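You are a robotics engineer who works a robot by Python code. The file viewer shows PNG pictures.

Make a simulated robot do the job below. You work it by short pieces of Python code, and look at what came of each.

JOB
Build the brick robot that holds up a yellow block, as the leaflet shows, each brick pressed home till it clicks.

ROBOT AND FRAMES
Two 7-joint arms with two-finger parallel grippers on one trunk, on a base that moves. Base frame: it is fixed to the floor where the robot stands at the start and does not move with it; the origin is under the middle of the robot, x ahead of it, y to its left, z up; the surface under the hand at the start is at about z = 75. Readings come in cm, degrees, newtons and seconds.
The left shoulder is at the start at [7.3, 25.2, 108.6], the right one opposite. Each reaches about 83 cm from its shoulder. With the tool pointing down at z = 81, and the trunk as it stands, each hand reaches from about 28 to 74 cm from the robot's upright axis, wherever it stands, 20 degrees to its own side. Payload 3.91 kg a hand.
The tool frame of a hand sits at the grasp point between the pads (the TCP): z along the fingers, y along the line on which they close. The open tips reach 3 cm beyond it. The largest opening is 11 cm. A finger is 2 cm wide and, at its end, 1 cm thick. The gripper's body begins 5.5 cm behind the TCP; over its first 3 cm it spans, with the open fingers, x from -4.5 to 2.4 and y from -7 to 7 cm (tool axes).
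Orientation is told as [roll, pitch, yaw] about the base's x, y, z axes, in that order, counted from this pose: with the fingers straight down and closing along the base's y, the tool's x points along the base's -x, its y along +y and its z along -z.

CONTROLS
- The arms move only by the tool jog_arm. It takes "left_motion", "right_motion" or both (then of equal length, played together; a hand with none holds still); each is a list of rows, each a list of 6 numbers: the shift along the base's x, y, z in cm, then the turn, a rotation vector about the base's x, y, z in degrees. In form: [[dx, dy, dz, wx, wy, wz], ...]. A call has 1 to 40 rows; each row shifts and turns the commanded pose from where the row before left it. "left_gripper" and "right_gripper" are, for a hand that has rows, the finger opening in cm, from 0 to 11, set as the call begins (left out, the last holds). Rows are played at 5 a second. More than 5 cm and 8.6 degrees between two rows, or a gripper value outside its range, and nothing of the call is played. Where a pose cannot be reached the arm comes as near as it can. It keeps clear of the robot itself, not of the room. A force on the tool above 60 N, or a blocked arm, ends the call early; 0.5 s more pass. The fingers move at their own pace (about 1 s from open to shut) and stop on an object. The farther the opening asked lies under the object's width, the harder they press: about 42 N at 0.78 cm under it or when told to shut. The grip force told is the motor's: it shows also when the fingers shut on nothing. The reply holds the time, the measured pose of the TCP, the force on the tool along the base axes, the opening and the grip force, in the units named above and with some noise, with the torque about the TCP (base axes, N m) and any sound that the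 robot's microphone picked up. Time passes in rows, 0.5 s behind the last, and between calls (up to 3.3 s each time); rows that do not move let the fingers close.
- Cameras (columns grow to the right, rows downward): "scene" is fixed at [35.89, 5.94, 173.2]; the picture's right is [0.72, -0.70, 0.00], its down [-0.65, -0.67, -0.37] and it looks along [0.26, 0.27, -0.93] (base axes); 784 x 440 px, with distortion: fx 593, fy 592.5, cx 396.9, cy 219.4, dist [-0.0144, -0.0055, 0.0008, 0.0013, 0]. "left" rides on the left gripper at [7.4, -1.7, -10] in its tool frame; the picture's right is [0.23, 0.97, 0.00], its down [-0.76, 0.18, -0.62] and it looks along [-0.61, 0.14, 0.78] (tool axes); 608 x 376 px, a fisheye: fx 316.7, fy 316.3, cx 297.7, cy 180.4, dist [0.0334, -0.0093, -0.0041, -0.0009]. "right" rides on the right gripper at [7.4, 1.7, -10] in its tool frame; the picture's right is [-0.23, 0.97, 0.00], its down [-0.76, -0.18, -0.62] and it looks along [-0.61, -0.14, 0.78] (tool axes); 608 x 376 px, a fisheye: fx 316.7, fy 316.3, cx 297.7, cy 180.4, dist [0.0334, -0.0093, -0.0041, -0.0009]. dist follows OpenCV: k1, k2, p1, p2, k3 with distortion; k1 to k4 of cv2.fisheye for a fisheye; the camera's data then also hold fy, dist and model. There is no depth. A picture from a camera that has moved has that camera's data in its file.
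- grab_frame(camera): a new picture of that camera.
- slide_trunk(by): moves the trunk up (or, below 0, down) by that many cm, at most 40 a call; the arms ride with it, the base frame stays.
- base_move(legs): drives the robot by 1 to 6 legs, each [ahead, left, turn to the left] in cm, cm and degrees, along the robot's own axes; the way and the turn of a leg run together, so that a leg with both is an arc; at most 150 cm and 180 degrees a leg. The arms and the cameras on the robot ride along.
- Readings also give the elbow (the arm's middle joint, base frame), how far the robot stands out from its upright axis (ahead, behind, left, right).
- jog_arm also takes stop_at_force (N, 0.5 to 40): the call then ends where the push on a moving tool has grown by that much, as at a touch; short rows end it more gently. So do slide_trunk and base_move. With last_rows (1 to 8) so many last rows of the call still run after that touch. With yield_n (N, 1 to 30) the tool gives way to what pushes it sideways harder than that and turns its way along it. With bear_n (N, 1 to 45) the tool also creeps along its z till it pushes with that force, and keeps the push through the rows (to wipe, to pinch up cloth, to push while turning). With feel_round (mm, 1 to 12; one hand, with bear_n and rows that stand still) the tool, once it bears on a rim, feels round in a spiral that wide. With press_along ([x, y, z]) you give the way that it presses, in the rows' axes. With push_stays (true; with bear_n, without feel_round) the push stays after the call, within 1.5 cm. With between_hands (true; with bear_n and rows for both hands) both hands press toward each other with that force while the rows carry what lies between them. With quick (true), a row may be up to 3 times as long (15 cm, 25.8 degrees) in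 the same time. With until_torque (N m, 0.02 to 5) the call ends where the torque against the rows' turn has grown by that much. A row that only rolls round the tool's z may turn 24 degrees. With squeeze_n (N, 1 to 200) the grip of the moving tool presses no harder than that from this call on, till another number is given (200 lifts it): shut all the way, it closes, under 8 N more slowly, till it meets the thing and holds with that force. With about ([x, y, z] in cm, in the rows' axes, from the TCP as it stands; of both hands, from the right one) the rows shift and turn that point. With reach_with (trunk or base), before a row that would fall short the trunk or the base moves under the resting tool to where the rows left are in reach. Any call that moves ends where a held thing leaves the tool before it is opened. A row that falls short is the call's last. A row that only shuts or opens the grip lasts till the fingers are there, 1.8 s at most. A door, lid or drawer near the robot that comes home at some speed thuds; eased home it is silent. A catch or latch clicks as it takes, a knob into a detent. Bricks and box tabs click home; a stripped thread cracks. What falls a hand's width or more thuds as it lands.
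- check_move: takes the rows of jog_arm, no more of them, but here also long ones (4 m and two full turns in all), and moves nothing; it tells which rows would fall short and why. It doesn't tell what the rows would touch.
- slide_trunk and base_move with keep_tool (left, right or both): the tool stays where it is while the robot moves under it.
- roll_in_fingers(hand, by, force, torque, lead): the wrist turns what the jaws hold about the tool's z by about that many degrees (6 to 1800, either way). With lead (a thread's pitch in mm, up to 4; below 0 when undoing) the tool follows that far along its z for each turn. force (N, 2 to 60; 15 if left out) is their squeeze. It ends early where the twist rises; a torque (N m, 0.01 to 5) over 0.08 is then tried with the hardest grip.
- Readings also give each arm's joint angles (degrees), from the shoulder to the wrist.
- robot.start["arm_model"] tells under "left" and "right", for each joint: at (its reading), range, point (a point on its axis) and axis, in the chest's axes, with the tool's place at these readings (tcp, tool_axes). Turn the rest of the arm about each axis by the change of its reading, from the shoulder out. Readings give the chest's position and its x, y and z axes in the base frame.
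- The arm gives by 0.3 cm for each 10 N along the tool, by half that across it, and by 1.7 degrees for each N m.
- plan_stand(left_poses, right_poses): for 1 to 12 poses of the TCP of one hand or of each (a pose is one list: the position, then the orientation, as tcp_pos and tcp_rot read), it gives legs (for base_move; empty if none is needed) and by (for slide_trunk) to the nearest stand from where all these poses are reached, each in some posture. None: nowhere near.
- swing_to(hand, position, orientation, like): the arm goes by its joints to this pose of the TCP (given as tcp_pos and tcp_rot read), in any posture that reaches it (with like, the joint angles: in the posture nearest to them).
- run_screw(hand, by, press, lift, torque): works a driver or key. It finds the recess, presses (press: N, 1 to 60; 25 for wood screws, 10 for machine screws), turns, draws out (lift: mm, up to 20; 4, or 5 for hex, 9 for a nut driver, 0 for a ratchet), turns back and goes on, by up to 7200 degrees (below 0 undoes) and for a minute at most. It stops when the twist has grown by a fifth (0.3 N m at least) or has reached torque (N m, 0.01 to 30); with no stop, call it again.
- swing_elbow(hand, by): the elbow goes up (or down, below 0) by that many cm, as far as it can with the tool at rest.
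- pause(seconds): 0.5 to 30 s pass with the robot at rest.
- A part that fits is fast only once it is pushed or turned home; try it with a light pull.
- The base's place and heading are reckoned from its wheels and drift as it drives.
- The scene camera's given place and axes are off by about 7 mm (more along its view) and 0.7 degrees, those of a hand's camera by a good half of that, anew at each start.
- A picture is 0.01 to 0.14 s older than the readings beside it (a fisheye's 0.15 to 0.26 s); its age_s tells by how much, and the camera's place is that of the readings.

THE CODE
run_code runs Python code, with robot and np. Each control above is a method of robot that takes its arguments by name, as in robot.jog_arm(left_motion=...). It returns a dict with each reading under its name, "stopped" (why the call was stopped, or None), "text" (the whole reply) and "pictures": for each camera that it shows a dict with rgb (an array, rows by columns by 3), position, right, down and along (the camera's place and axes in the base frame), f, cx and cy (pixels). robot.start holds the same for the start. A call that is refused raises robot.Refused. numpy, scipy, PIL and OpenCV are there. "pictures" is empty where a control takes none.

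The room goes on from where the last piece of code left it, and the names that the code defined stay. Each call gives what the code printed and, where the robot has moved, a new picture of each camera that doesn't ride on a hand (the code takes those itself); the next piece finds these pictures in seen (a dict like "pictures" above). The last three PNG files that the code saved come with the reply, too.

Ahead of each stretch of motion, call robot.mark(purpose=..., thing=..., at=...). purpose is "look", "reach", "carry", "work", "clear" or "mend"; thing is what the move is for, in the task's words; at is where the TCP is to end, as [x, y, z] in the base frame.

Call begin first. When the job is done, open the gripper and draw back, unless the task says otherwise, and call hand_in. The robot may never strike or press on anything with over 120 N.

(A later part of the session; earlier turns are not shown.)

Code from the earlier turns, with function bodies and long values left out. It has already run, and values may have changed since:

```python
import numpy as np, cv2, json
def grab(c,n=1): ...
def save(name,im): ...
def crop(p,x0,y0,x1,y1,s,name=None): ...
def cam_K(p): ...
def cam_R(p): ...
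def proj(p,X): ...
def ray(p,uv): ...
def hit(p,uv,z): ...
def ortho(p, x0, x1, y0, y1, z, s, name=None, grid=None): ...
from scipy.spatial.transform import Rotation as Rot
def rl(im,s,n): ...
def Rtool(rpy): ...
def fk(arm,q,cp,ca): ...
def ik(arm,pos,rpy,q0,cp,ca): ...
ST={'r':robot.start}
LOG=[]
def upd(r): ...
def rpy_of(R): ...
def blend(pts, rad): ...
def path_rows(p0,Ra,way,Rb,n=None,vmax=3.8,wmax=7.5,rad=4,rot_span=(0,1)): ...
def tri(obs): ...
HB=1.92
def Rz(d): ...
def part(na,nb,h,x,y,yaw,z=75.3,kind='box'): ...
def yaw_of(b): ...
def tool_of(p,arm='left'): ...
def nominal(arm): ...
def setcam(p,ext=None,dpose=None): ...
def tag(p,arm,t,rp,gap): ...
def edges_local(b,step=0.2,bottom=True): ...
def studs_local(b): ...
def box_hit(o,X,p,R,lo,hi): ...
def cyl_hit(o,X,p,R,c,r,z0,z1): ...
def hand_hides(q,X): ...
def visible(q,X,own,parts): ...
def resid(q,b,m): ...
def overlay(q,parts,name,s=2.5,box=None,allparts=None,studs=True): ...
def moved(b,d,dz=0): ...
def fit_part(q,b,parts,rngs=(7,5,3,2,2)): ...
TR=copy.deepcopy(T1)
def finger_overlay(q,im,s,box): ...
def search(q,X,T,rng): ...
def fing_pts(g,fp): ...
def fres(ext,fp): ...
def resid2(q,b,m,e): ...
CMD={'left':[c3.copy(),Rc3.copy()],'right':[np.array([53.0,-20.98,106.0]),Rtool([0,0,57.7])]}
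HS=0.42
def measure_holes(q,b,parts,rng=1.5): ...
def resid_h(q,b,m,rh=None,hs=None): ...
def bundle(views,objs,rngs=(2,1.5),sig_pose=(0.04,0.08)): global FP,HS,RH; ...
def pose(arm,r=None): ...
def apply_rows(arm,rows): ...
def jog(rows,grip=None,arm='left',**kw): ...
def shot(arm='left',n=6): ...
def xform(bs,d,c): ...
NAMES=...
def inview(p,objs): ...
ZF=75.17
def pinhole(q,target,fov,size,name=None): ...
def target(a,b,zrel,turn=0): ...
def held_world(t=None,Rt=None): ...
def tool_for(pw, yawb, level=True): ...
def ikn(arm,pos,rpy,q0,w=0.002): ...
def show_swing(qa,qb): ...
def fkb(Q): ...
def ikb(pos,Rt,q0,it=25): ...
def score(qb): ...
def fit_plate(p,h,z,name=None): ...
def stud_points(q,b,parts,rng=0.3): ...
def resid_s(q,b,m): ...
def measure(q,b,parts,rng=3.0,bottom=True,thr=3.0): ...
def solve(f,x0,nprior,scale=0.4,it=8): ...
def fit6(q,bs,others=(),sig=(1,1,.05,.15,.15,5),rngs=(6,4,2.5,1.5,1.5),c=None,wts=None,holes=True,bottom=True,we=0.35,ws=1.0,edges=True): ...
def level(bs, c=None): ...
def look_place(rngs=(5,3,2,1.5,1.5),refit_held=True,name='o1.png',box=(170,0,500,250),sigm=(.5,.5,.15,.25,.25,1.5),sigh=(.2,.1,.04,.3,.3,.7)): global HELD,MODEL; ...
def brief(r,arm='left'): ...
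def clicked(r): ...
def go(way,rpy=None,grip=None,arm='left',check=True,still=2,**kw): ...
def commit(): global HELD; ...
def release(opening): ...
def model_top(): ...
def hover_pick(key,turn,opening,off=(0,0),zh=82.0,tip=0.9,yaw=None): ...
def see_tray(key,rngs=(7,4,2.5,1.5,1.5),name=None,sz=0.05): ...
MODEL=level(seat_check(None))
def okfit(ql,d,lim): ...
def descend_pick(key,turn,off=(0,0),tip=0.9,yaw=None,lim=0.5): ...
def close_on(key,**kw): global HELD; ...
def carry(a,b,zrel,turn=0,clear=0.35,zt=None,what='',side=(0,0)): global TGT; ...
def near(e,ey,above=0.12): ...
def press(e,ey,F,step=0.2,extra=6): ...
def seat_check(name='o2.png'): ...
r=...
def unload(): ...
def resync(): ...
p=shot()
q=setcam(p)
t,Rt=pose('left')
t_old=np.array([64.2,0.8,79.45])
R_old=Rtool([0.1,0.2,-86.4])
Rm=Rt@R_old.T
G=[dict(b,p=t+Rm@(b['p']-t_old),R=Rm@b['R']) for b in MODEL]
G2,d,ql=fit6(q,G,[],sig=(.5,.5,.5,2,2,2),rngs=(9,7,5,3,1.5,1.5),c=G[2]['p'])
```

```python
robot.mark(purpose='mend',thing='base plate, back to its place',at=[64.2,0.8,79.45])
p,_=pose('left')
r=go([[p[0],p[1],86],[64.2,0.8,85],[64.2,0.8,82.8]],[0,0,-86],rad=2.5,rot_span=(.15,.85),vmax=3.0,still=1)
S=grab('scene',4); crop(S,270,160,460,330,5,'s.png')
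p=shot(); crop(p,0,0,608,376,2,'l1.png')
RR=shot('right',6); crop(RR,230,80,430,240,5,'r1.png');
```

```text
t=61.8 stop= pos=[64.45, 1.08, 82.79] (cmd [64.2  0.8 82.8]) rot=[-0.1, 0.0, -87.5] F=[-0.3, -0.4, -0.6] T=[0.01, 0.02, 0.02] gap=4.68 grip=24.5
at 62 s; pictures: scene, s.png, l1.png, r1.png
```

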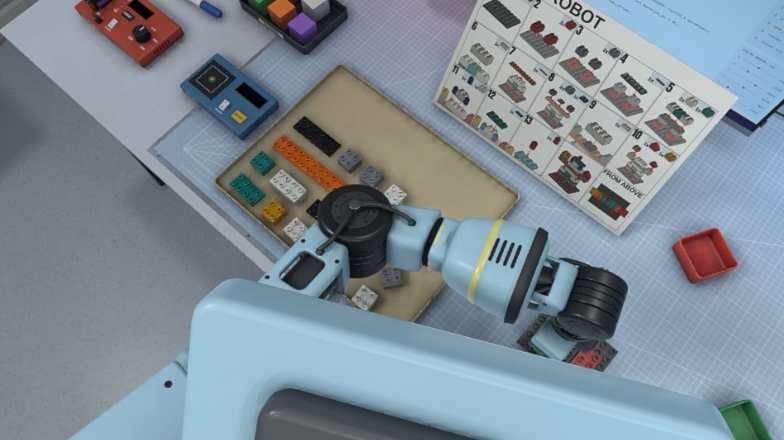

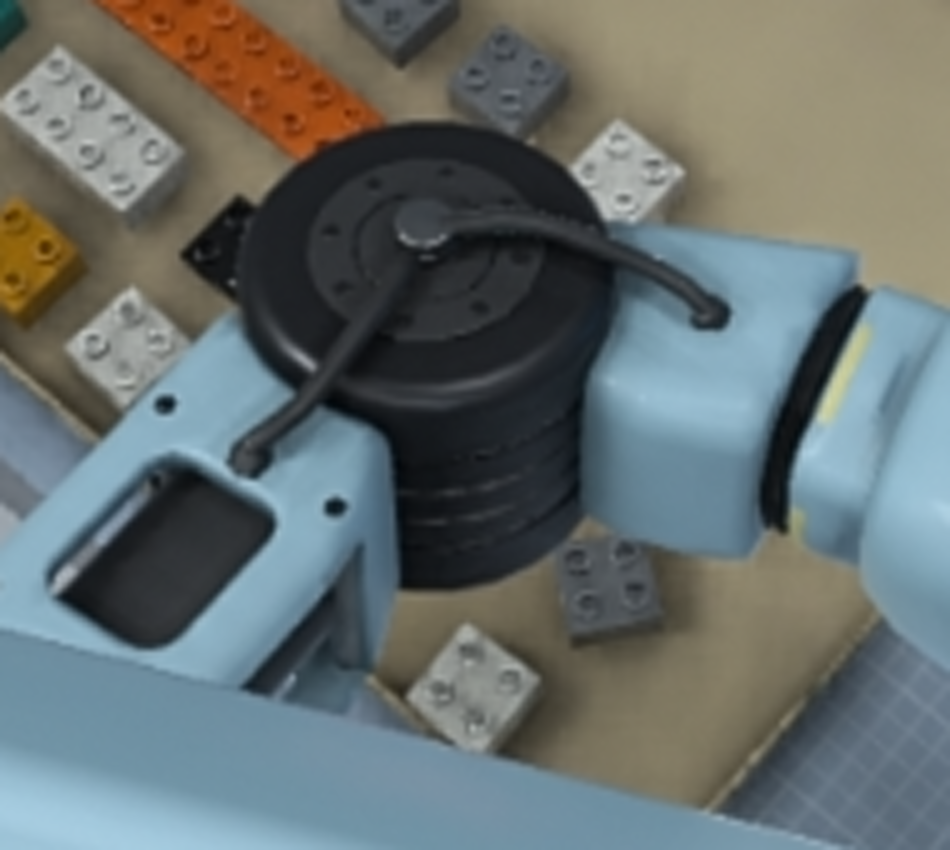

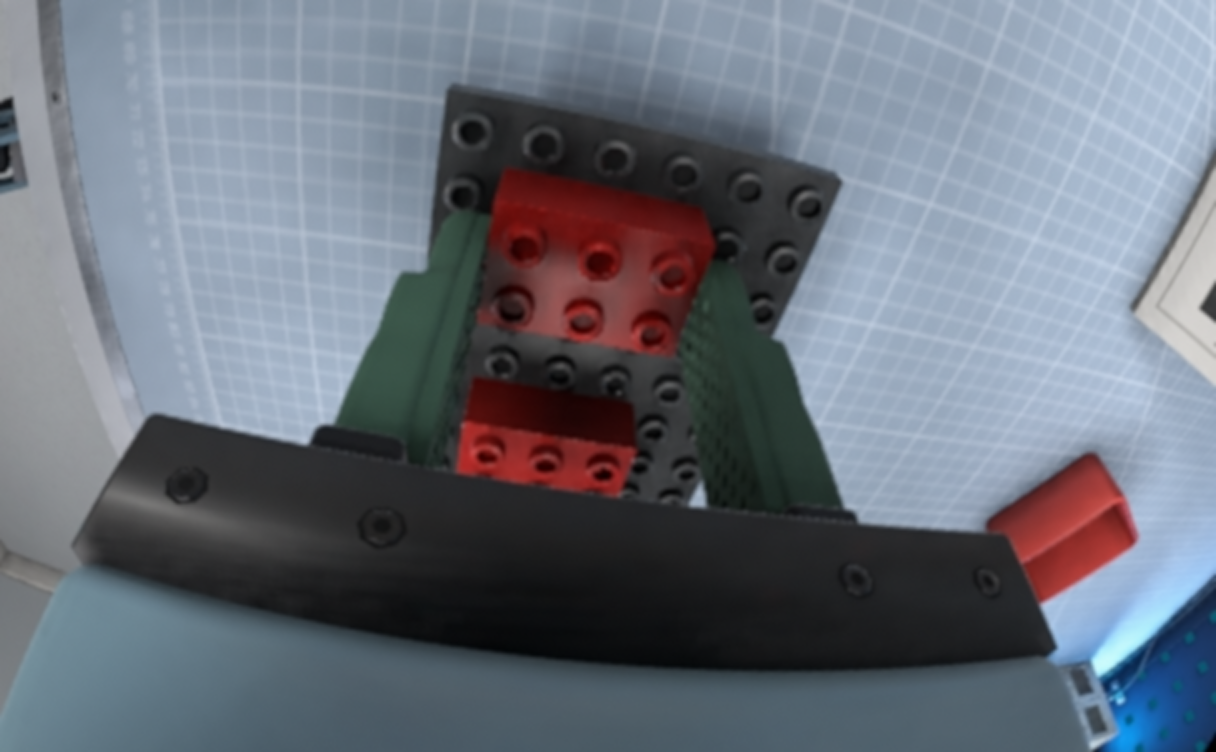

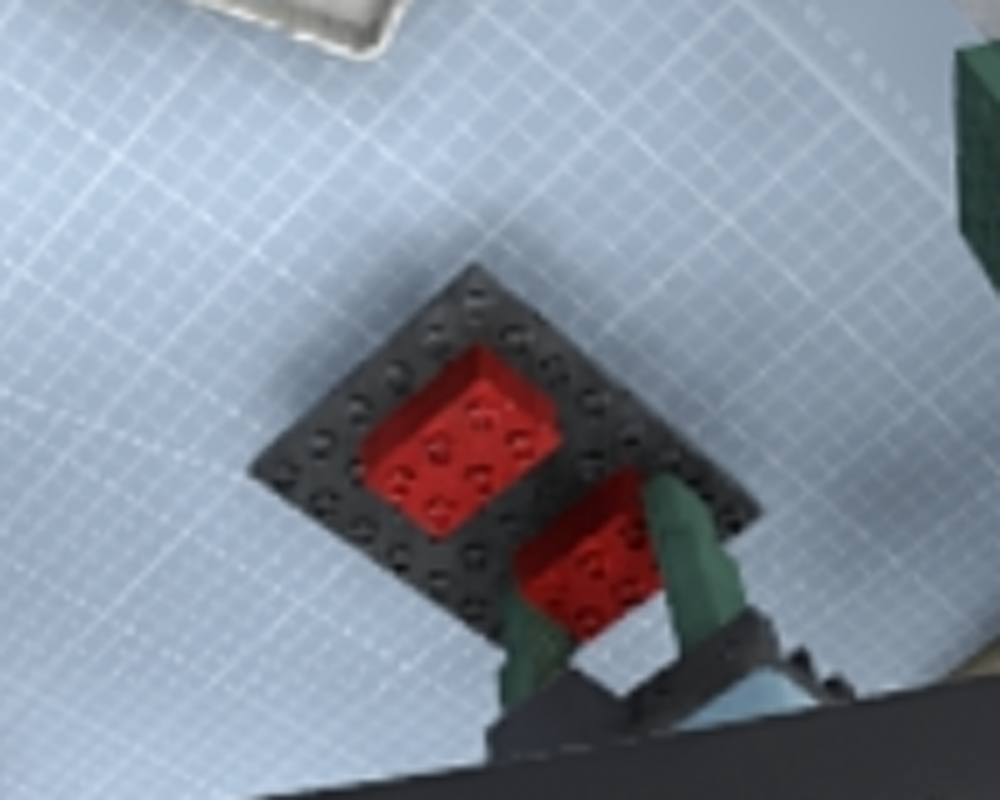

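```python
def jog(rows,grip=None,arm='left',**kw):
    a={arm+'_motion':np.array(rows,float).tolist()}
    if grip is not None: a[arm+'_gripper']=grip
    r=upd(robot.jog_arm(**a,**kw)); apply_rows(arm,rows)
    if r['stopped'] or 'bear_n' in kw or 'yield_n' in kw: CMD[arm]=[np.array(r[arm+'_tcp_pos'],float),Rtool(r[arm+'_tcp_rot'])]
    brief(r,arm); return r
def resync(k=0.3,arm='left'):
    r=ST['r']; CMD[arm][0]=CMD[arm][0]+k*(np.array(r[arm+'_tcp_pos'])-CMD[arm][0])
    CMD[arm][1]=Rot.from_rotvec(k*Rot.from_matrix(Rtool(r[arm+'_tcp_rot'])@CMD[arm][1].T).as_rotvec()).as_matrix()@CMD[arm][1]
GT=[dict(b,p=Rt.T@(b['p']-t),R=Rt.T@b['R']) for b in G2]
resync(1.0)
r=go([[64.2,0.9,81.5],[64.2,0.9,79.3]],[0,0,-87],vmax=0.5,rad=0.7,stop_at_force=3,still=1)
t,Rt=pose('left'); MODEL=level([dict(b,p=t+Rt@b['p'],R=Rt@b['R']) for b in GT]); print(MODEL[0]['p'],yaw_of(MODEL[0]))
jog([[0]*6],grip=5.8)
p=shot(); q=setcam(p); M,d,ql=fit6(q,MODEL,[],sig=(.5,.5,.3,.3,.3,1.5),rngs=(6,4,2.5,1.5,1.5),c=MODEL[2]['p']); print(d.round(2),ql)
MODEL=level(M,M[2]['p']); print(MODEL[0]['p'],yaw_of(MODEL[0])); overlay(q,M,'o2.png',3,(120,0,500,260))
def hover_pick(key,turn,opening,off=(0,0),zh=82.0,tip=0.9,yaw=None):
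    b=TR[key]; c=b['p']+b['R']@[off[0],off[1],0]; p,_=pose('left'); up=max(model_top()+3.2+3.5,85.5)
    robot.mark(purpose='reach',thing=NAMES[key],at=[round(c[0],1),round(c[1],1),round(ZF+3+tip,1)])
    way=[[p[0],p[1],up]]
    if up>88: way.append([p[0]+(c[0]-p[0])*(14-p[1])/(c[1]-p[1]),14,up])
    way+=[[c[0],c[1],zh+3.5],[c[0],c[1],zh]]
    Rb=Rtool([0,0,yaw_of(b)+turn if yaw is None else yaw]); p,R=pose('left')
    rows=np.vstack([path_rows(p,R,way,Rb,rad=2.5,rot_span=(.2,.9)),np.zeros((2,6))])
    t=robot.check_move(left_motion=rows.tolist())['text']
    if 'every row is in reach' not in t: print('CHECK:',t); raise RuntimeError('not in reach')
    if ST['r']['left_grip_force']>3: raise RuntimeError('still gripping')
    if opening<ST['r']['left_finger_gap']-0.15:
        # narrow the fingers only once they are clear of the model
        k=int(np.argmax(np.cumsum(rows[:,2])+p[2]-3.2>model_top()+1))+2
        r=jog(rows[:k]); r=jog(rows[k:],grip=opening)
    else: r=jog(rows,grip=opening)
    if r['stopped'] or r['left_grip_force']>3 or np.linalg.norm(r['left_ft_force'])>3: raise RuntimeError('unexpected contact')
    resync(); return r
```

```text
t=64.6 stop=stopped in row 11 (left hand): the force on the tool changed by as much as was asked; the commanded pose now l pos=[64.23, 0.71, 79.57] (cmd [64.23  0.71 79.57]) rot=[0.2, 0.1, -86.9] F=[-0.8, 0.1, 0.7] T=[0.02, -0.02, -0.02] gap=4.68 grip=24.6 
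[65.18698959 -2.27617131 74.90392857] 2.905315954870645
t=65.2 stop= pos=[64.23, 0.7, 79.57] (cmd [64.23  0.71 79.57]) rot=[0.2, 0.1, -86.9] F=[0.7, -0.7, 1.0] T=[0.0, -0.01, 0.02] gap=5.76 grip=0.0 {'left_mean force': [0.26, -0.06, -0.01]}
[-0.01  0.01 -0.03 -0.11 -0.2   0.25] {'rms': 0.34, 'n': 181, 'ns': 17, 'srms': 0.38, 'sd': array([0.007, 0.013, 0.022, 0.175, 0.179, 0.117]), 'inl': 0.88}
[65.19396174 -2.26485109 74.86957722] 3.1535132108438457
at 65 s; pictures: scene, o2.png
```

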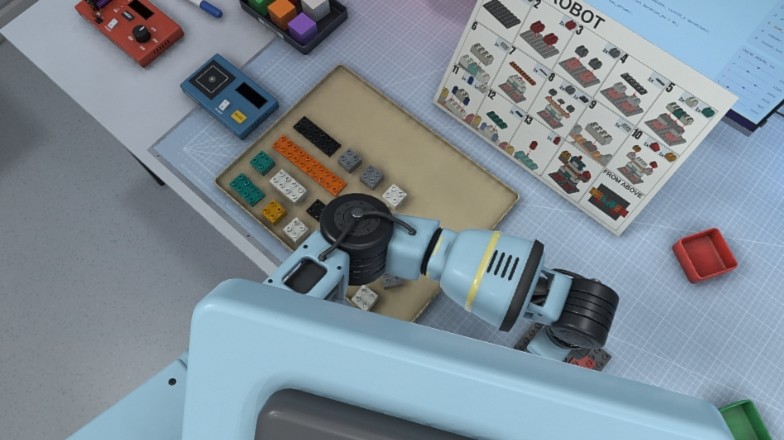

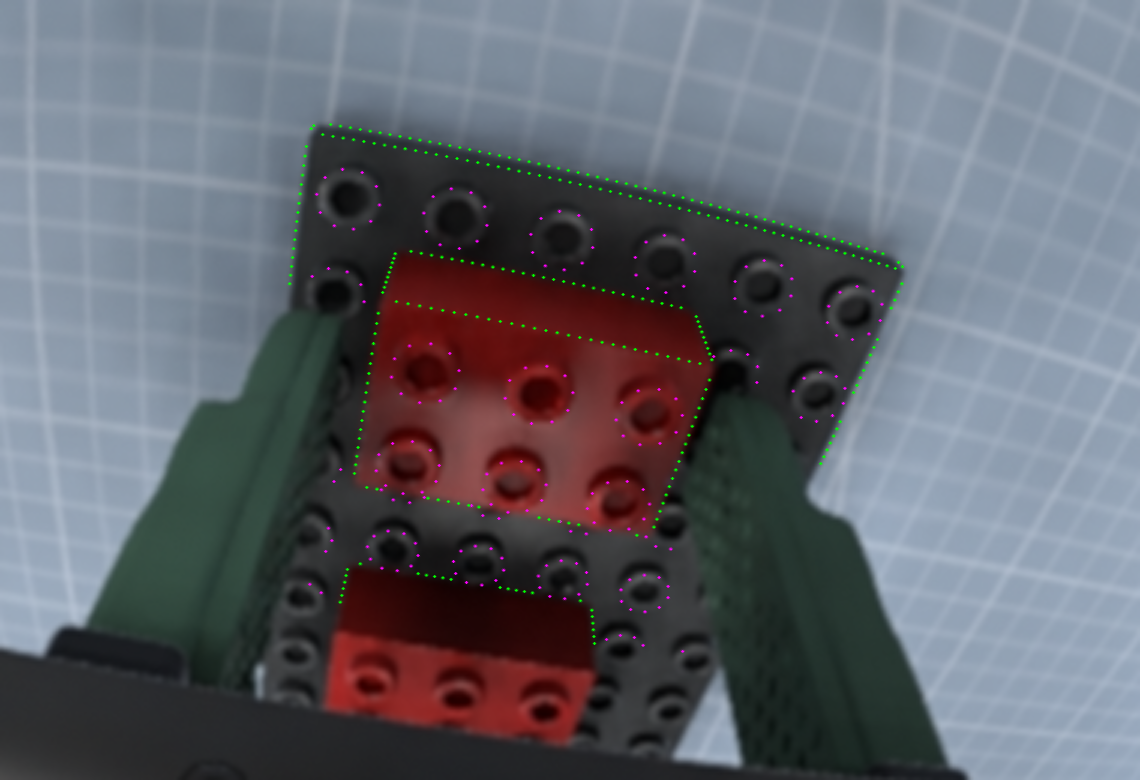

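```python
def okfit(ql,d,lim): return ql['inl']>=0.7 and ql['n']+4*ql['ns']>=40 and np.hypot(*d[:2])<=lim and ql.get('srms',0)<1.0
hover_pick('gr_d',-90,4.3)
descend_pick('gr_d',-90)
close_on('gr_d')
```

```text
t=66.3 stop= pos=[63.91, 2.14, 85.15] (cmd [63.7   2.07 85.35]) rot=[0.2, 0.1, -86.9] F=[-0.3, 0.2, 0.1] T=[0.03, -0.02, 0.02] gap=5.76 grip=0.0 
t=68.6 stop= pos=[54.35, 26.41, 81.89] (cmd [54.28 26.38 82.  ]) rot=[0.1, 0.1, -120.8] F=[-0.5, -0.1, 0.3] T=[-0.03, 0.02, 0.02] gap=4.26 grip=0.1 {'left_mean force': [0.43, 0.07, 0.11]}
 see gr_d [54.33 25.93 75.16] -33.0 d [ 0.04 -0.45 -0.01 -0.    0.   -2.11] {'rms': 0.33, 'n': 77, 'ns': 4, 'srms': 0.16, 'sd': array([0.011, 0.025, 0.042, 0.05 , 0.05 , 0.457]), 'inl': 0.94}
t=70.4 stop= pos=[54.16, 25.88, 79.06] (cmd [54.33 25.93 79.06]) rot=[-0.1, 0.0, -123.1] F=[-0.6, 0.2, -0.9] T=[-0.01, -0.05, -0.01] gap=4.26 grip=0.0 
 see gr_d [54.44 26.02 75.17] -33.0 d [ 0.11  0.09  0.   -0.    0.   -0.02] {'rms': 0.34, 'n': 75, 'ns': 4, 'srms': 0.24, 'sd': array([0.014, 0.034, 0.053, 0.05 , 0.05 , 0.424]), 'inl': 0.94}
t=71.0 stop= pos=[54.16, 25.88, 79.06] (cmd [54.33 25.93 79.06]) rot=[-0.1, 0.0, -123.1] F=[-0.3, -0.4, 0.1] T=[-0.05, 0.01, -0.03] gap=3.02 grip=42.4 {'left_mean force': [0.01, -0.12, -0.24]}
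 held [ 0.127 -0.005  3.874] d [-0.01 -0.01  0.02 -0.    0.04  0.34] {'rms': 0.26, 'n': 50, 'ns': 4, 'srms': 0.39, 'sd': array([0.019, 0.035, 0.056, 0.282, 0.283, 0.526]), 'inl': 0.95}
at 71 s; pictures: scene, o1.png, o2.png
```

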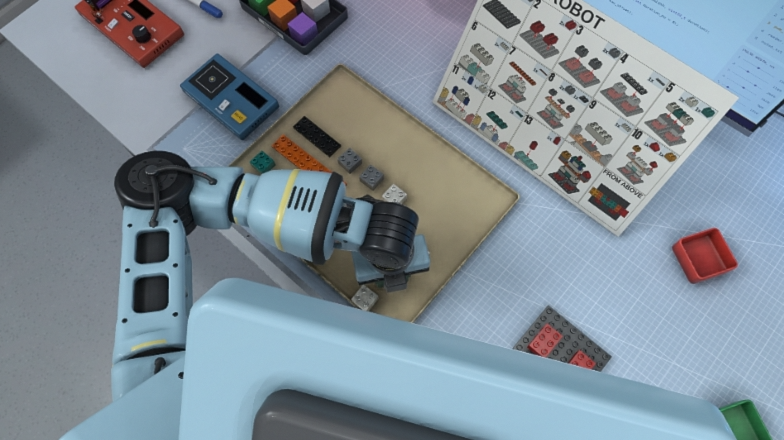

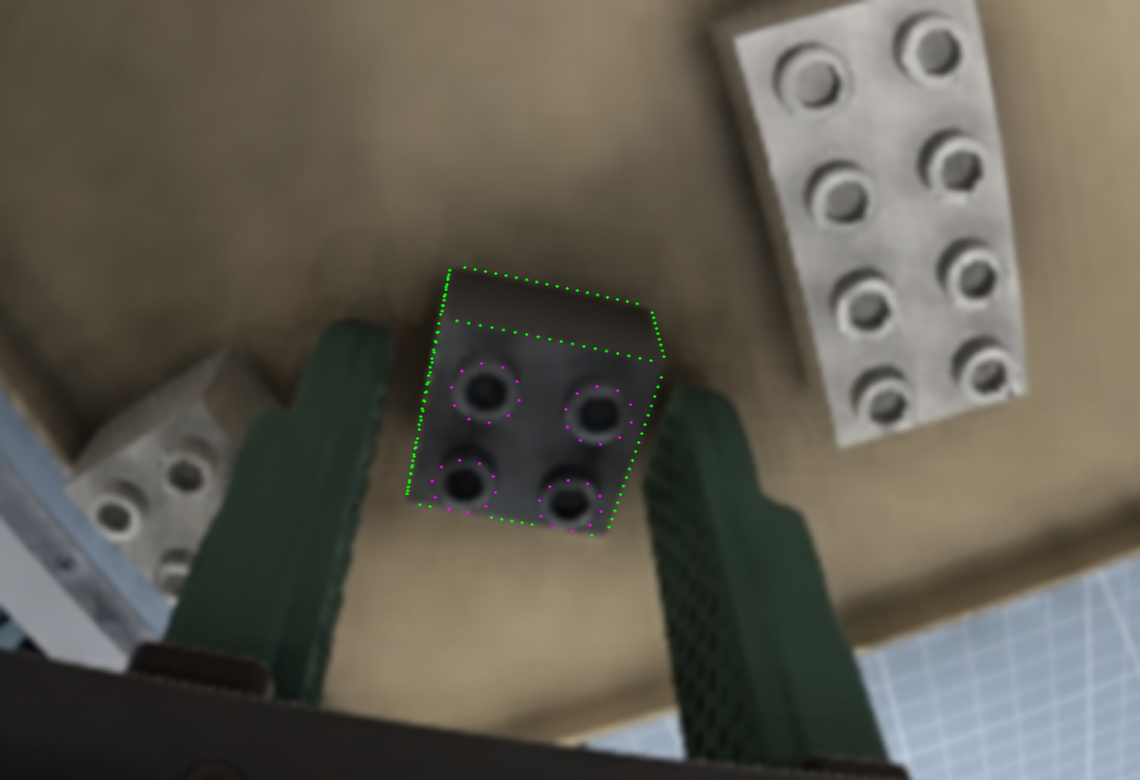

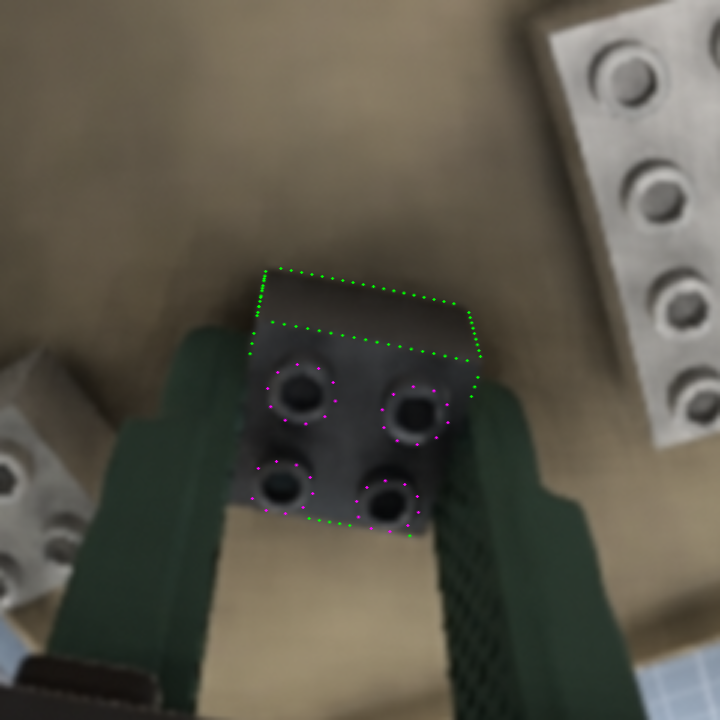

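```python
def press(e,ey,F,step=0.25,hold=2,guard=None):
    t,Rt=pose('left'); hb=held_world(); R2=Rz(ey)@Rt; t2=hb['p']+e-R2@HELD['p']; dd=t2-t
    robot.mark(purpose='work',thing='press the '+NAMES[HELD['key']]+' home',at=t2.round(1).tolist())
    tot=-dd[2]+F/19.5; n=int(np.ceil(tot/step))
    rows=[[dd[0],dd[1],0,0,0,ey]]+[[0,0,-tot/n,0,0,0]]*n+[[0]*6]*hold
    return jog(rows,stop_at_force=guard or min(40,F+14))
def good(ql): return ql['inl']>=0.7 and ql['n']+4*ql['ns']>=60 and max(ql['sd'][:2])<0.05
def place(F,more=8):
    e,ey,ql,P=look_place(rngs=(7,5,3,2,1.5,1.5),sigm=(.5,.5,.2,.25,.25,1.5))
    if not good(ql) or np.hypot(*e[:2])>0.9 or abs(ey)>3: raise RuntimeError('check the view')
    if np.hypot(*e[:2])>0.08 or -e[2]>HS+0.5:
        near(e,ey); e,ey,ql,P=look_place(rngs=(4,2.5,1.5,1.5))
        if not good(ql) or np.hypot(*e[:2])>0.22: raise RuntimeError('check the view')
    r=press(e,ey,F); ok=clicked(r)
    if not ok and not r['stopped'] and more:
        r=jog([[0,0,-more/19.5/2,0,0,0]]*2+[[0]*6]*2); ok=clicked(r)
    seat_check(); print('CLICK' if ok else 'NO CLICK'); return ok
carry(0,-3.2,HB,0,what=', right leg'); resync()
ok=place(14)
```

```text
t=74.4 stop= pos=[65.34, -5.66, 82.18] (cmd [65.38 -5.59 82.09]) rot=[-0.1, -0.2, -87.5] F=[-0.7, 0.3, -0.6] T=[0.01, 0.0, 0.01] gap=3.02 grip=42.4 {'left_mean force': [0.06, 0.05, -0.18]}
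 model d [-0.03  0.02 -0.08  0.06 -0.21  0.03] {'rms': 0.29, 'n': 176, 'ns': 14, 'srms': 0.54, 'sd': array([0.009, 0.01 , 0.024, 0.199, 0.178, 0.114]), 'inl': 0.92}
 held [ 0.139 -0.025  3.857] d [-0.02  0.01  0.02  0.09 -0.03 -0.07] {'rms': 0.39, 'n': 48, 'ns': 3, 'srms': 0.57, 'sd': array([0.018, 0.026, 0.035, 0.28 , 0.284, 0.528]), 'inl': 0.87}
 to go [ 0.006  0.033 -0.913] yaw 0.2 | plate [65.16 -2.25 74.79] 3.18
t=76.6 stop= pos=[65.37, -5.6, 81.16] (cmd [65.37 -5.58 80.49]) rot=[0.1, 0.0, -87.1] F=[-0.7, 1.6, 11.7] T=[0.14, 0.05, -0.01] gap=3.02 grip=41.8 {'left_mean force': [-0.61, 1.78, 12.62], 'heard': 'click'}
 model [ 0.01 -0.01 -0.03  0.07 -0.21  0.  ] {'rms': 0.27, 'n': 162, 'ns': 15, 'srms': 0.52, 'sd': array([0.009, 0.009, 0.021, 0.206, 0.178, 0.101]), 'inl': 0.91} 
 seat [-0.    0.01  0.01 -0.04 -0.03  0.  ] {'rms': 0.44, 'n': 32, 'ns': 3, 'srms': 0.48, 'sd': array([0.012, 0.018, 0.039, 0.276, 0.263, 0.281]), 'inl': 0.82}
CLICK
at 77 s; pictures: scene, o1.png, o2.png
```

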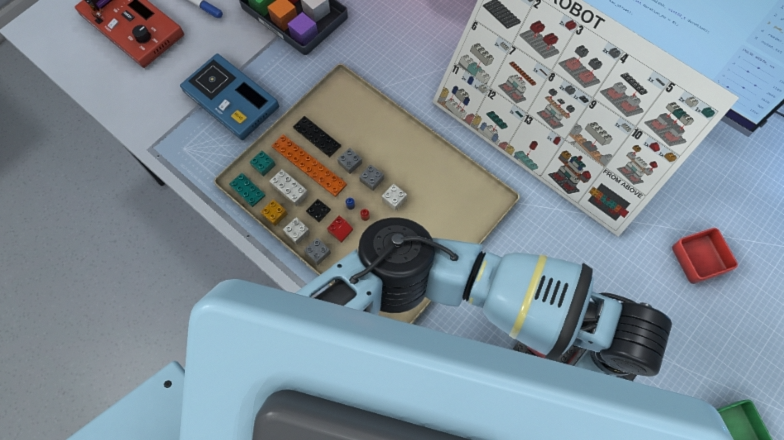

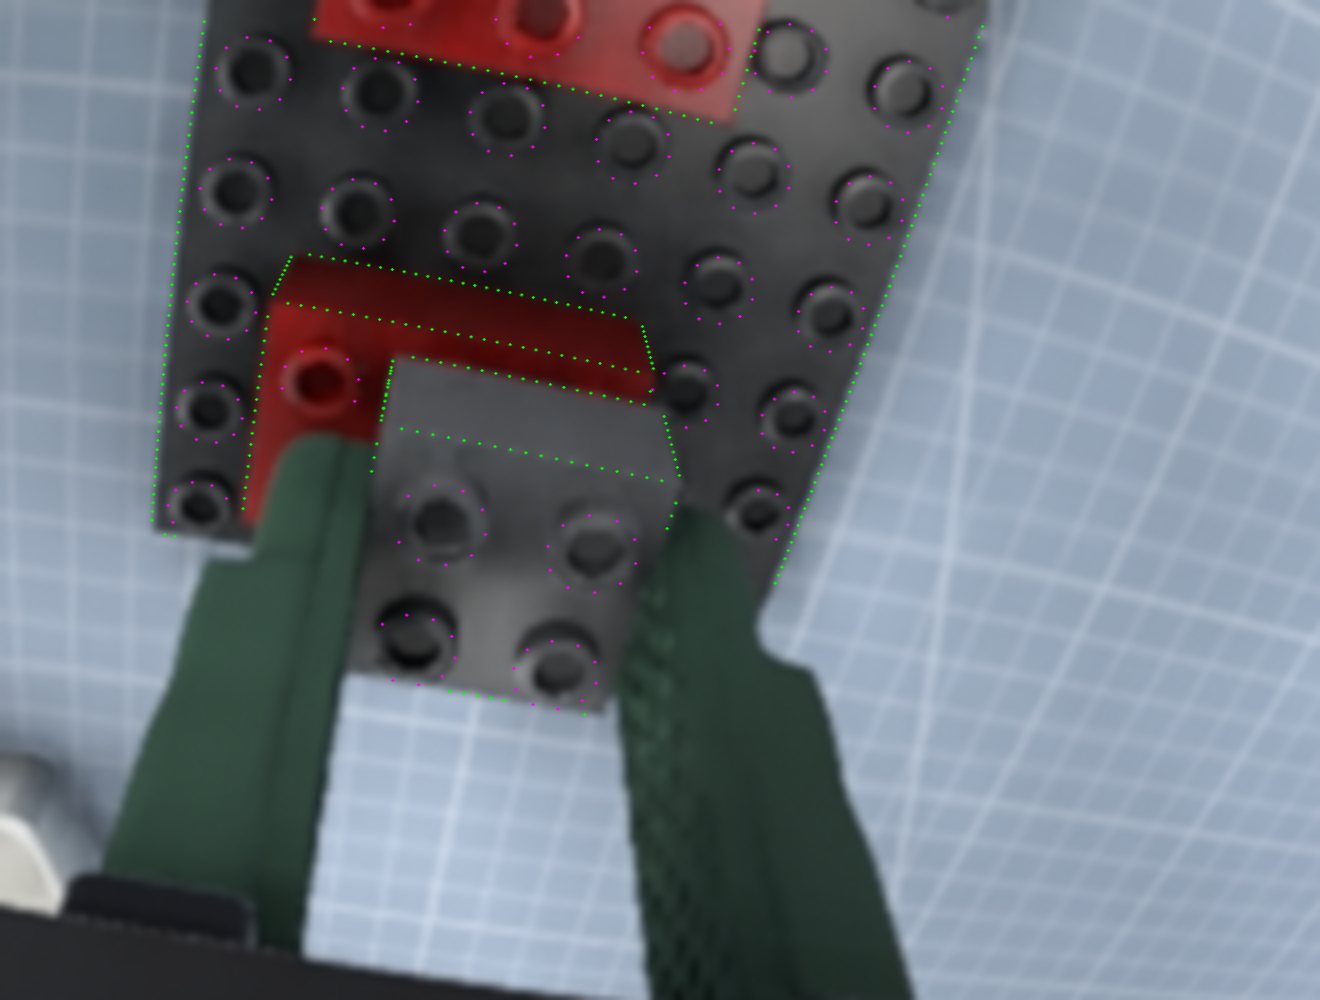

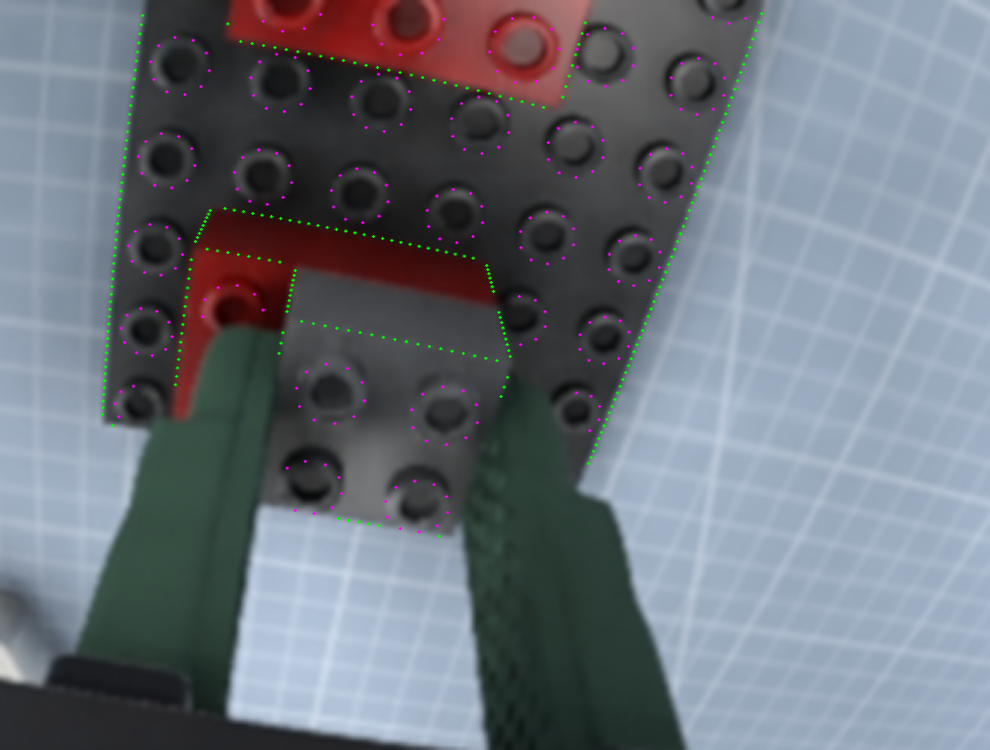

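```python
for r_,c_,R_,a_ in LOG[::3]:
    if c_[1]>20: print(c_.round(0),r_['left_joint angles'],r_['left_elbow'])
unload(); release(4.3)
r=hover_pick('gr_f',0,4.3); print(r['left_joint angles'])
descend_pick('gr_f',0)
close_on('gr_f'); print(ST['r']['left_joint angles'])
```

```text
[65. 30. 82.] [-32.9, 136.8, 36.3, 95.8, 109.3, -55.3, -48.7] [43.42, 43.57, 117.88]
[64. 29. 91.] [-21.7, 133.3, 40.5, 102.2, 111.4, -66.5, -39.9] [40.43, 45.2, 120.8]
[49. 33. 79.] [84.5, 77.5, -71.7, 128.4, 73.2, -81.6, 67.3] [28.21, 54.23, 103.55]
[54. 26. 82.] [98.1, 64.1, -77.6, 123.3, 77.3, -88.6, -64.5] [35.77, 50.73, 102.61]
[54. 26. 79.] [92.9, 62.6, -77.9, 121.3, 72.8, -85.8, -64.8] [35.82, 50.41, 101.07]
t=77.2 stop= pos=[65.37, -5.61, 81.16] (cmd [65.37 -5.58 81.09]) rot=[0.0, 0.0, -87.0] F=[0.1, 0.6, 1.4] T=[0.09, -0.05, -0.01] gap=3.02 grip=41.5 
t=77.8 stop= pos=[65.27, -5.59, 81.12] (cmd [65.37 -5.58 81.09]) rot=[0.1, 0.1, -87.0] F=[0.0, 0.1, -0.3] T=[0.01, -0.01, 0.02] gap=4.34 grip=0.1 {'left_mean force': [-0.24, 0.19, 0.75]}
t=82.3 stop= pos=[48.6, 38.52, 81.87] (cmd [48.63 38.42 82.  ]) rot=[0.0, -0.1, 0.2] F=[-0.9, -0.8, 0.5] T=[-0.02, 0.0, -0.04] gap=4.34 grip=0.1 {'left_mean force': [0.51, 0.37, -0.48]}
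[82.7, 88.1, -66.1, 127.0, 80.3, -79.4, 39.8]
 see gr_f [48.93 38.39 75.18] 0.4 d [ 0.3  -0.03  0.01  0.   -0.    0.3 ] {'rms': 0.25, 'n': 71, 'ns': 4, 'srms': 0.32, 'sd': array([0.027, 0.01 , 0.044, 0.05 , 0.05 , 0.499]), 'inl': 0.99}
t=84.5 stop= pos=[49.03, 38.24, 79.09] (cmd [48.93 38.39 79.08]) rot=[0.0, -0.2, 0.1] F=[0.9, -0.2, 1.0] T=[0.01, 0.03, -0.04] gap=4.34 grip=0.0 
 see gr_f [48.79 38.57 75.17] 1.5 d [-0.14  0.18 -0.01 -0.    0.    1.07] {'rms': 0.36, 'n': 62, 'ns': 4, 'srms': 0.59, 'sd': array([0.038, 0.012, 0.062, 0.05 , 0.05 , 0.443]), 'inl': 0.93}
t=85.2 stop= pos=[49.04, 38.24, 79.1] (cmd [48.93 38.39 79.08]) rot=[0.1, -0.1, 0.4] F=[-0.1, -0.1, -0.5] T=[-0.01, -0.03, 0.04] gap=3.05 grip=42.2 {'left_mean force': [-0.02, 0.28, 0.02]}
 held [ 0.146 -0.011  3.912] d [-0.01 -0.01 -0.   -0.02  0.02 -0.  ] {'rms': 0.34, 'n': 35, 'ns': 4, 'srms': 0.47, 'sd': array([0.041, 0.021, 0.064, 0.292, 0.292, 0.698]), 'inl': 0.93}
[79.9, 85.9, -67.7, 125.0, 76.7, -76.4, 40.8]
at 85 s; pictures: scene, o1.png, o2.png
```

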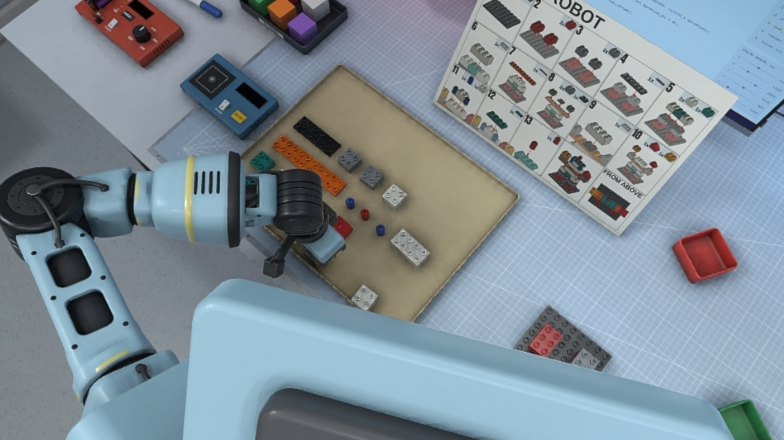

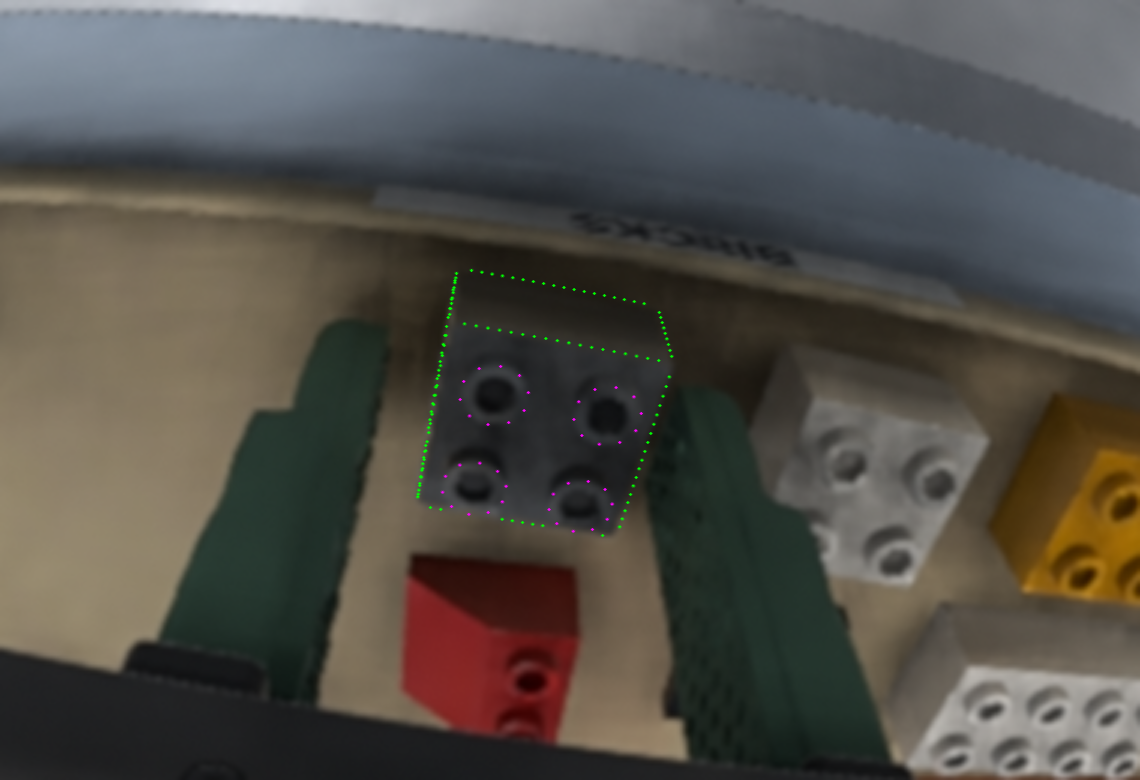

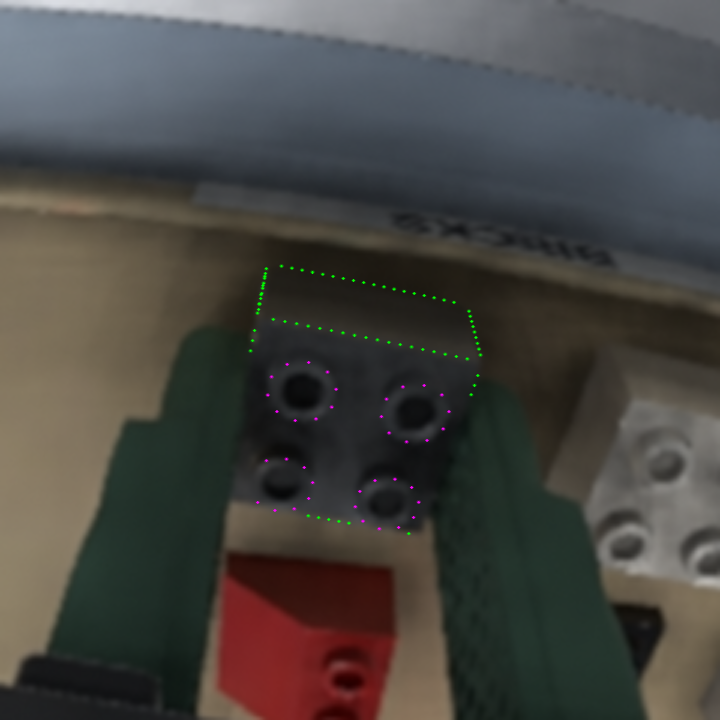

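```python
carry(0,3.2,HB,-90,what=', left leg'); resync()
ok=place(14)
```

```text
t=89.7 stop= pos=[65.08, 0.74, 82.15] (cmd [65.01  0.8  82.05]) rot=[0.1, 0.1, -86.9] F=[0.1, -0.3, 0.5] T=[0.01, -0.02, -0.03] gap=3.05 grip=42.1 {'left_mean force': [-0.05, -0.07, -0.46]}
 model d [-0.05 -0.07 -0.04  0.04 -0.17  0.17] {'rms': 0.26, 'n': 223, 'ns': 10, 'srms': 0.47, 'sd': array([0.01 , 0.013, 0.023, 0.203, 0.19 , 0.125]), 'inl': 0.95}
 held [ 0.134 -0.025  3.898] d [-0.01 -0.01  0.01  0.06  0.    0.04] {'rms': 0.31, 'n': 51, 'ns': 3, 'srms': 0.64, 'sd': array([0.017, 0.024, 0.034, 0.275, 0.283, 0.468]), 'inl': 0.91}
 to go [-0.066 -0.036 -0.872] yaw 0.16 | plate [65.12 -2.31 74.75] 3.35
t=91.9 stop= pos=[64.85, 0.73, 81.31] (cmd [64.96  0.75 80.49]) rot=[0.2, 0.1, -86.9] F=[-2.1, 2.0, 18.8] T=[0.15, 0.17, 0.0] gap=3.05 grip=42.6 {'left_mean force': [-2.53, 2.42, 17.18], 'heard': 'click'}
 model [-0.1  -0.04  0.04 -0.03 -0.27 -0.28] {'rms': 0.23, 'n': 202, 'ns': 10, 'srms': 0.5, 'sd': array([0.01 , 0.014, 0.024, 0.231, 0.207, 0.12 ]), 'inl': 0.95} 
 seat [0.   0.01 0.05 0.01 0.03 0.02] {'rms': 0.46, 'n': 34, 'ns': 3, 'srms': 0.6, 'sd': array([0.013, 0.018, 0.038, 0.27 , 0.266, 0.266]), 'inl': 0.78}
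CLICK
at 92 s; pictures: scene, o1.png, o2.png
```

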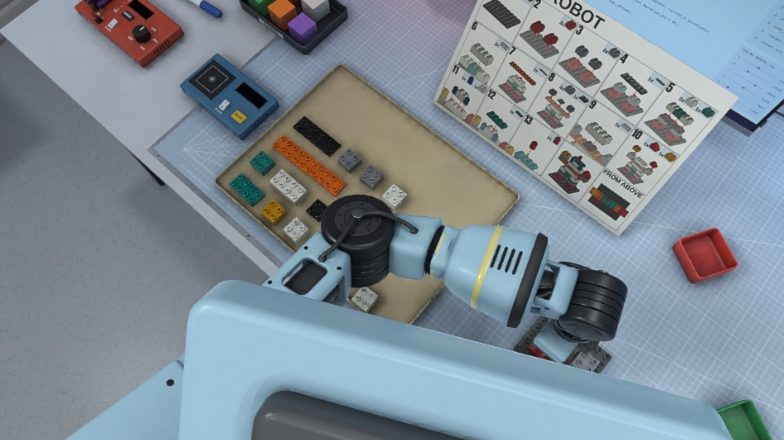

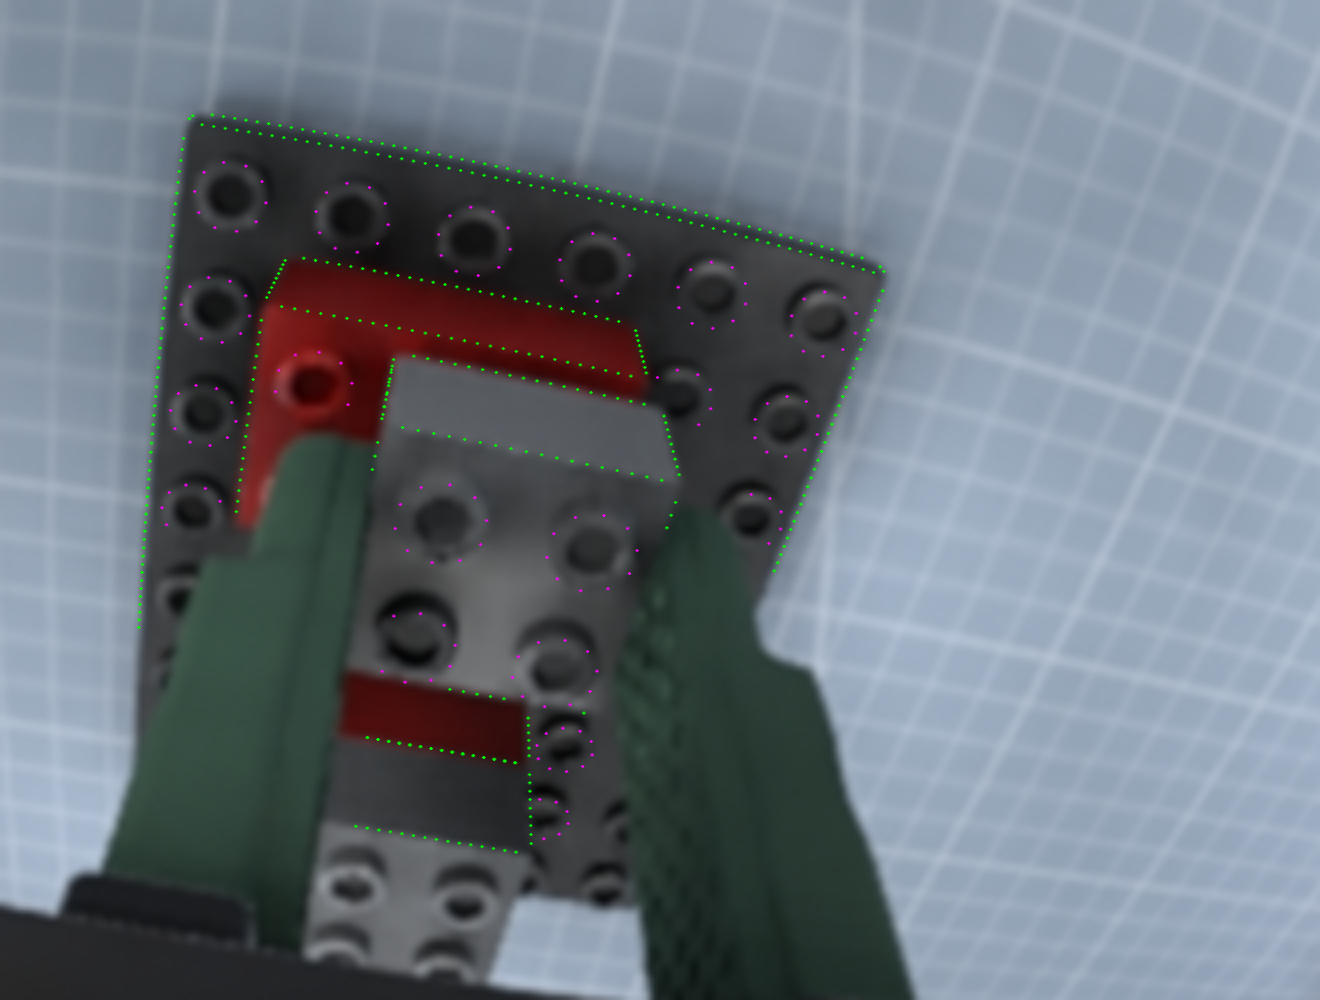

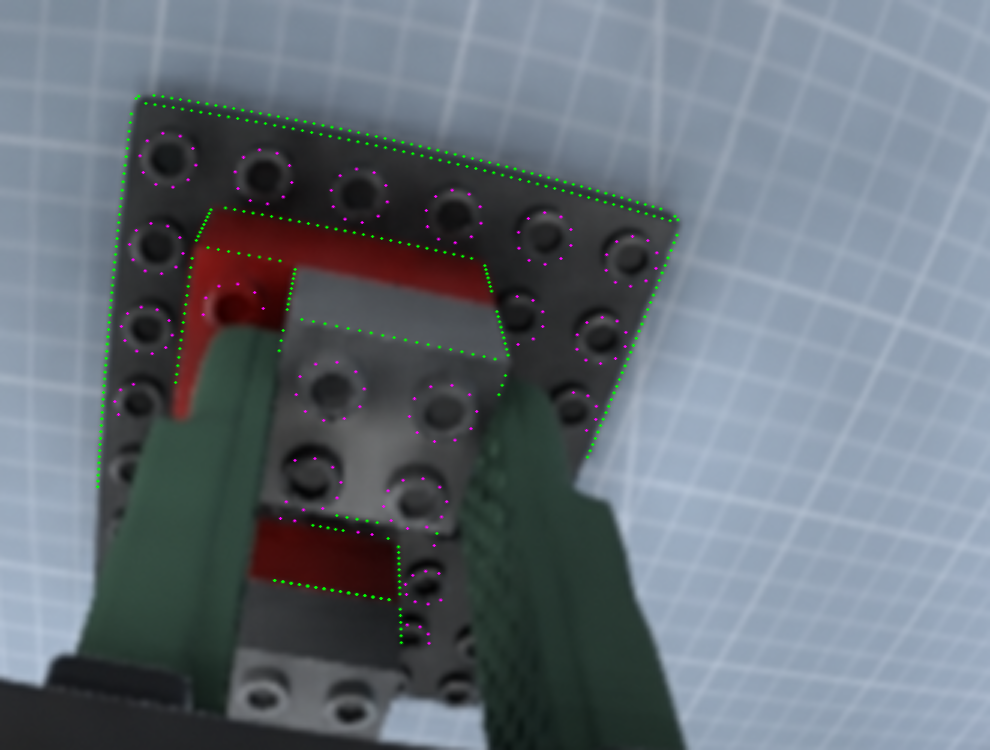

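```python
unload(); release(4.3)
r=hover_pick('blk26',-90,4.3,zh=81.3,tip=0.2); print(r['left_joint angles'])
p,b,d,ql=see_tray('blk26',name='o1.png',sz=0.1)
q=setcam(p)
for k in ('orange','gr_b2','gr_b1','w24b','teal'):
    (b2,),d,ql=fit6(q,[TR[k]],[TR[j] for j in TR if j!=k],sig=(1,1,.2,.05,.05,5),rngs=(5,3,1.5,1.5)); print(k,b2['p'].round(2),round(yaw_of(b2),1),d.round(2),ql)
crop(p,0,0,608,376,2.5,'l1.png');
```

```text
t=92.5 stop= pos=[64.86, 0.73, 81.31] (cmd [64.96  0.75 81.45]) rot=[0.2, 0.1, -86.9] F=[0.4, -0.8, -0.3] T=[0.01, -0.05, -0.03] gap=3.05 grip=42.2 
t=93.1 stop= pos=[64.86, 0.74, 81.32] (cmd [64.96  0.75 81.45]) rot=[0.1, 0.2, -86.8] F=[0.4, -0.1, 0.4] T=[-0.01, 0.01, -0.01] gap=4.32 grip=0.0 {'left_mean force': [0.18, -0.08, -0.2]}
t=97.4 stop= pos=[63.7, 55.18, 81.26] (cmd [63.74 55.32 81.3 ]) rot=[0.1, 0.2, -85.0] F=[0.0, -0.4, -0.2] T=[0.0, -0.01, 0.02] gap=4.32 grip=0.2 {'left_mean force': [0.01, 0.11, -0.1]}
[95.6, 69.3, -68.6, 70.4, 82.5, -84.9, -85.0]
 see blk26 [63.99 55.33 75.19] 3.7 d [ 0.25  0.01  0.02 -0.    0.   -1.33] {'rms': 0.19, 'n': 115, 'ns': 11, 'srms': 0.74, 'sd': array([0.01 , 0.017, 0.043, 0.05 , 0.05 , 0.124]), 'inl': 0.94}
orange [58.9  51.89 75.13] 5.3 [ 0.34 -0.03 -0.04 -0.   -0.   -0.23] {'rms': 0.33, 'n': 79, 'ns': 9, 'srms': 0.33, 'sd': array([0.019, 0.031, 0.063, 0.05 , 0.05 , 0.131]), 'inl': 0.95}
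gr_b2 [64.64 46.83 75.15] 0.5 [ 0.15 -0.18 -0.02 -0.   -0.   -0.96] {'rms': 0.13, 'n': 23, 'ns': 0, 'srms': 0, 'sd': array([0.094, 0.16 , 0.174, 0.05 , 0.05 , 2.969]), 'inl': 1.0}
gr_b1 [64.98 41.83 75.17] 5.8 [0. 0. 0. 0. 0. 0.] {'rms': 9, 'n': 0, 'ns': 0, 'sd': array([1., 1., 1., 1., 1., 1.]), 'inl': 0}
w24b [53.25 50.78 75.23] 3.7 [ 0.13 -0.19  0.06 -0.    0.   -0.34] {'rms': 0.22, 'n': 108, 'ns': 6, 'srms': 0.16, 'sd': array([0.034, 0.044, 0.058, 0.05 , 0.05 , 0.296]), 'inl': 0.99}
teal [53.04 57.86 75.16] 3.3 [ 0.12 -0.16 -0.01  0.    0.    2.39] {'rms': 0.27, 'n': 47, 'ns': 3, 'srms': 0.16, 'sd': array([0.051, 0.037, 0.091, 0.05 , 0.05 , 0.57 ]), 'inl': 0.94}
at 97 s; pictures: scene, o1.png, l1.png
```

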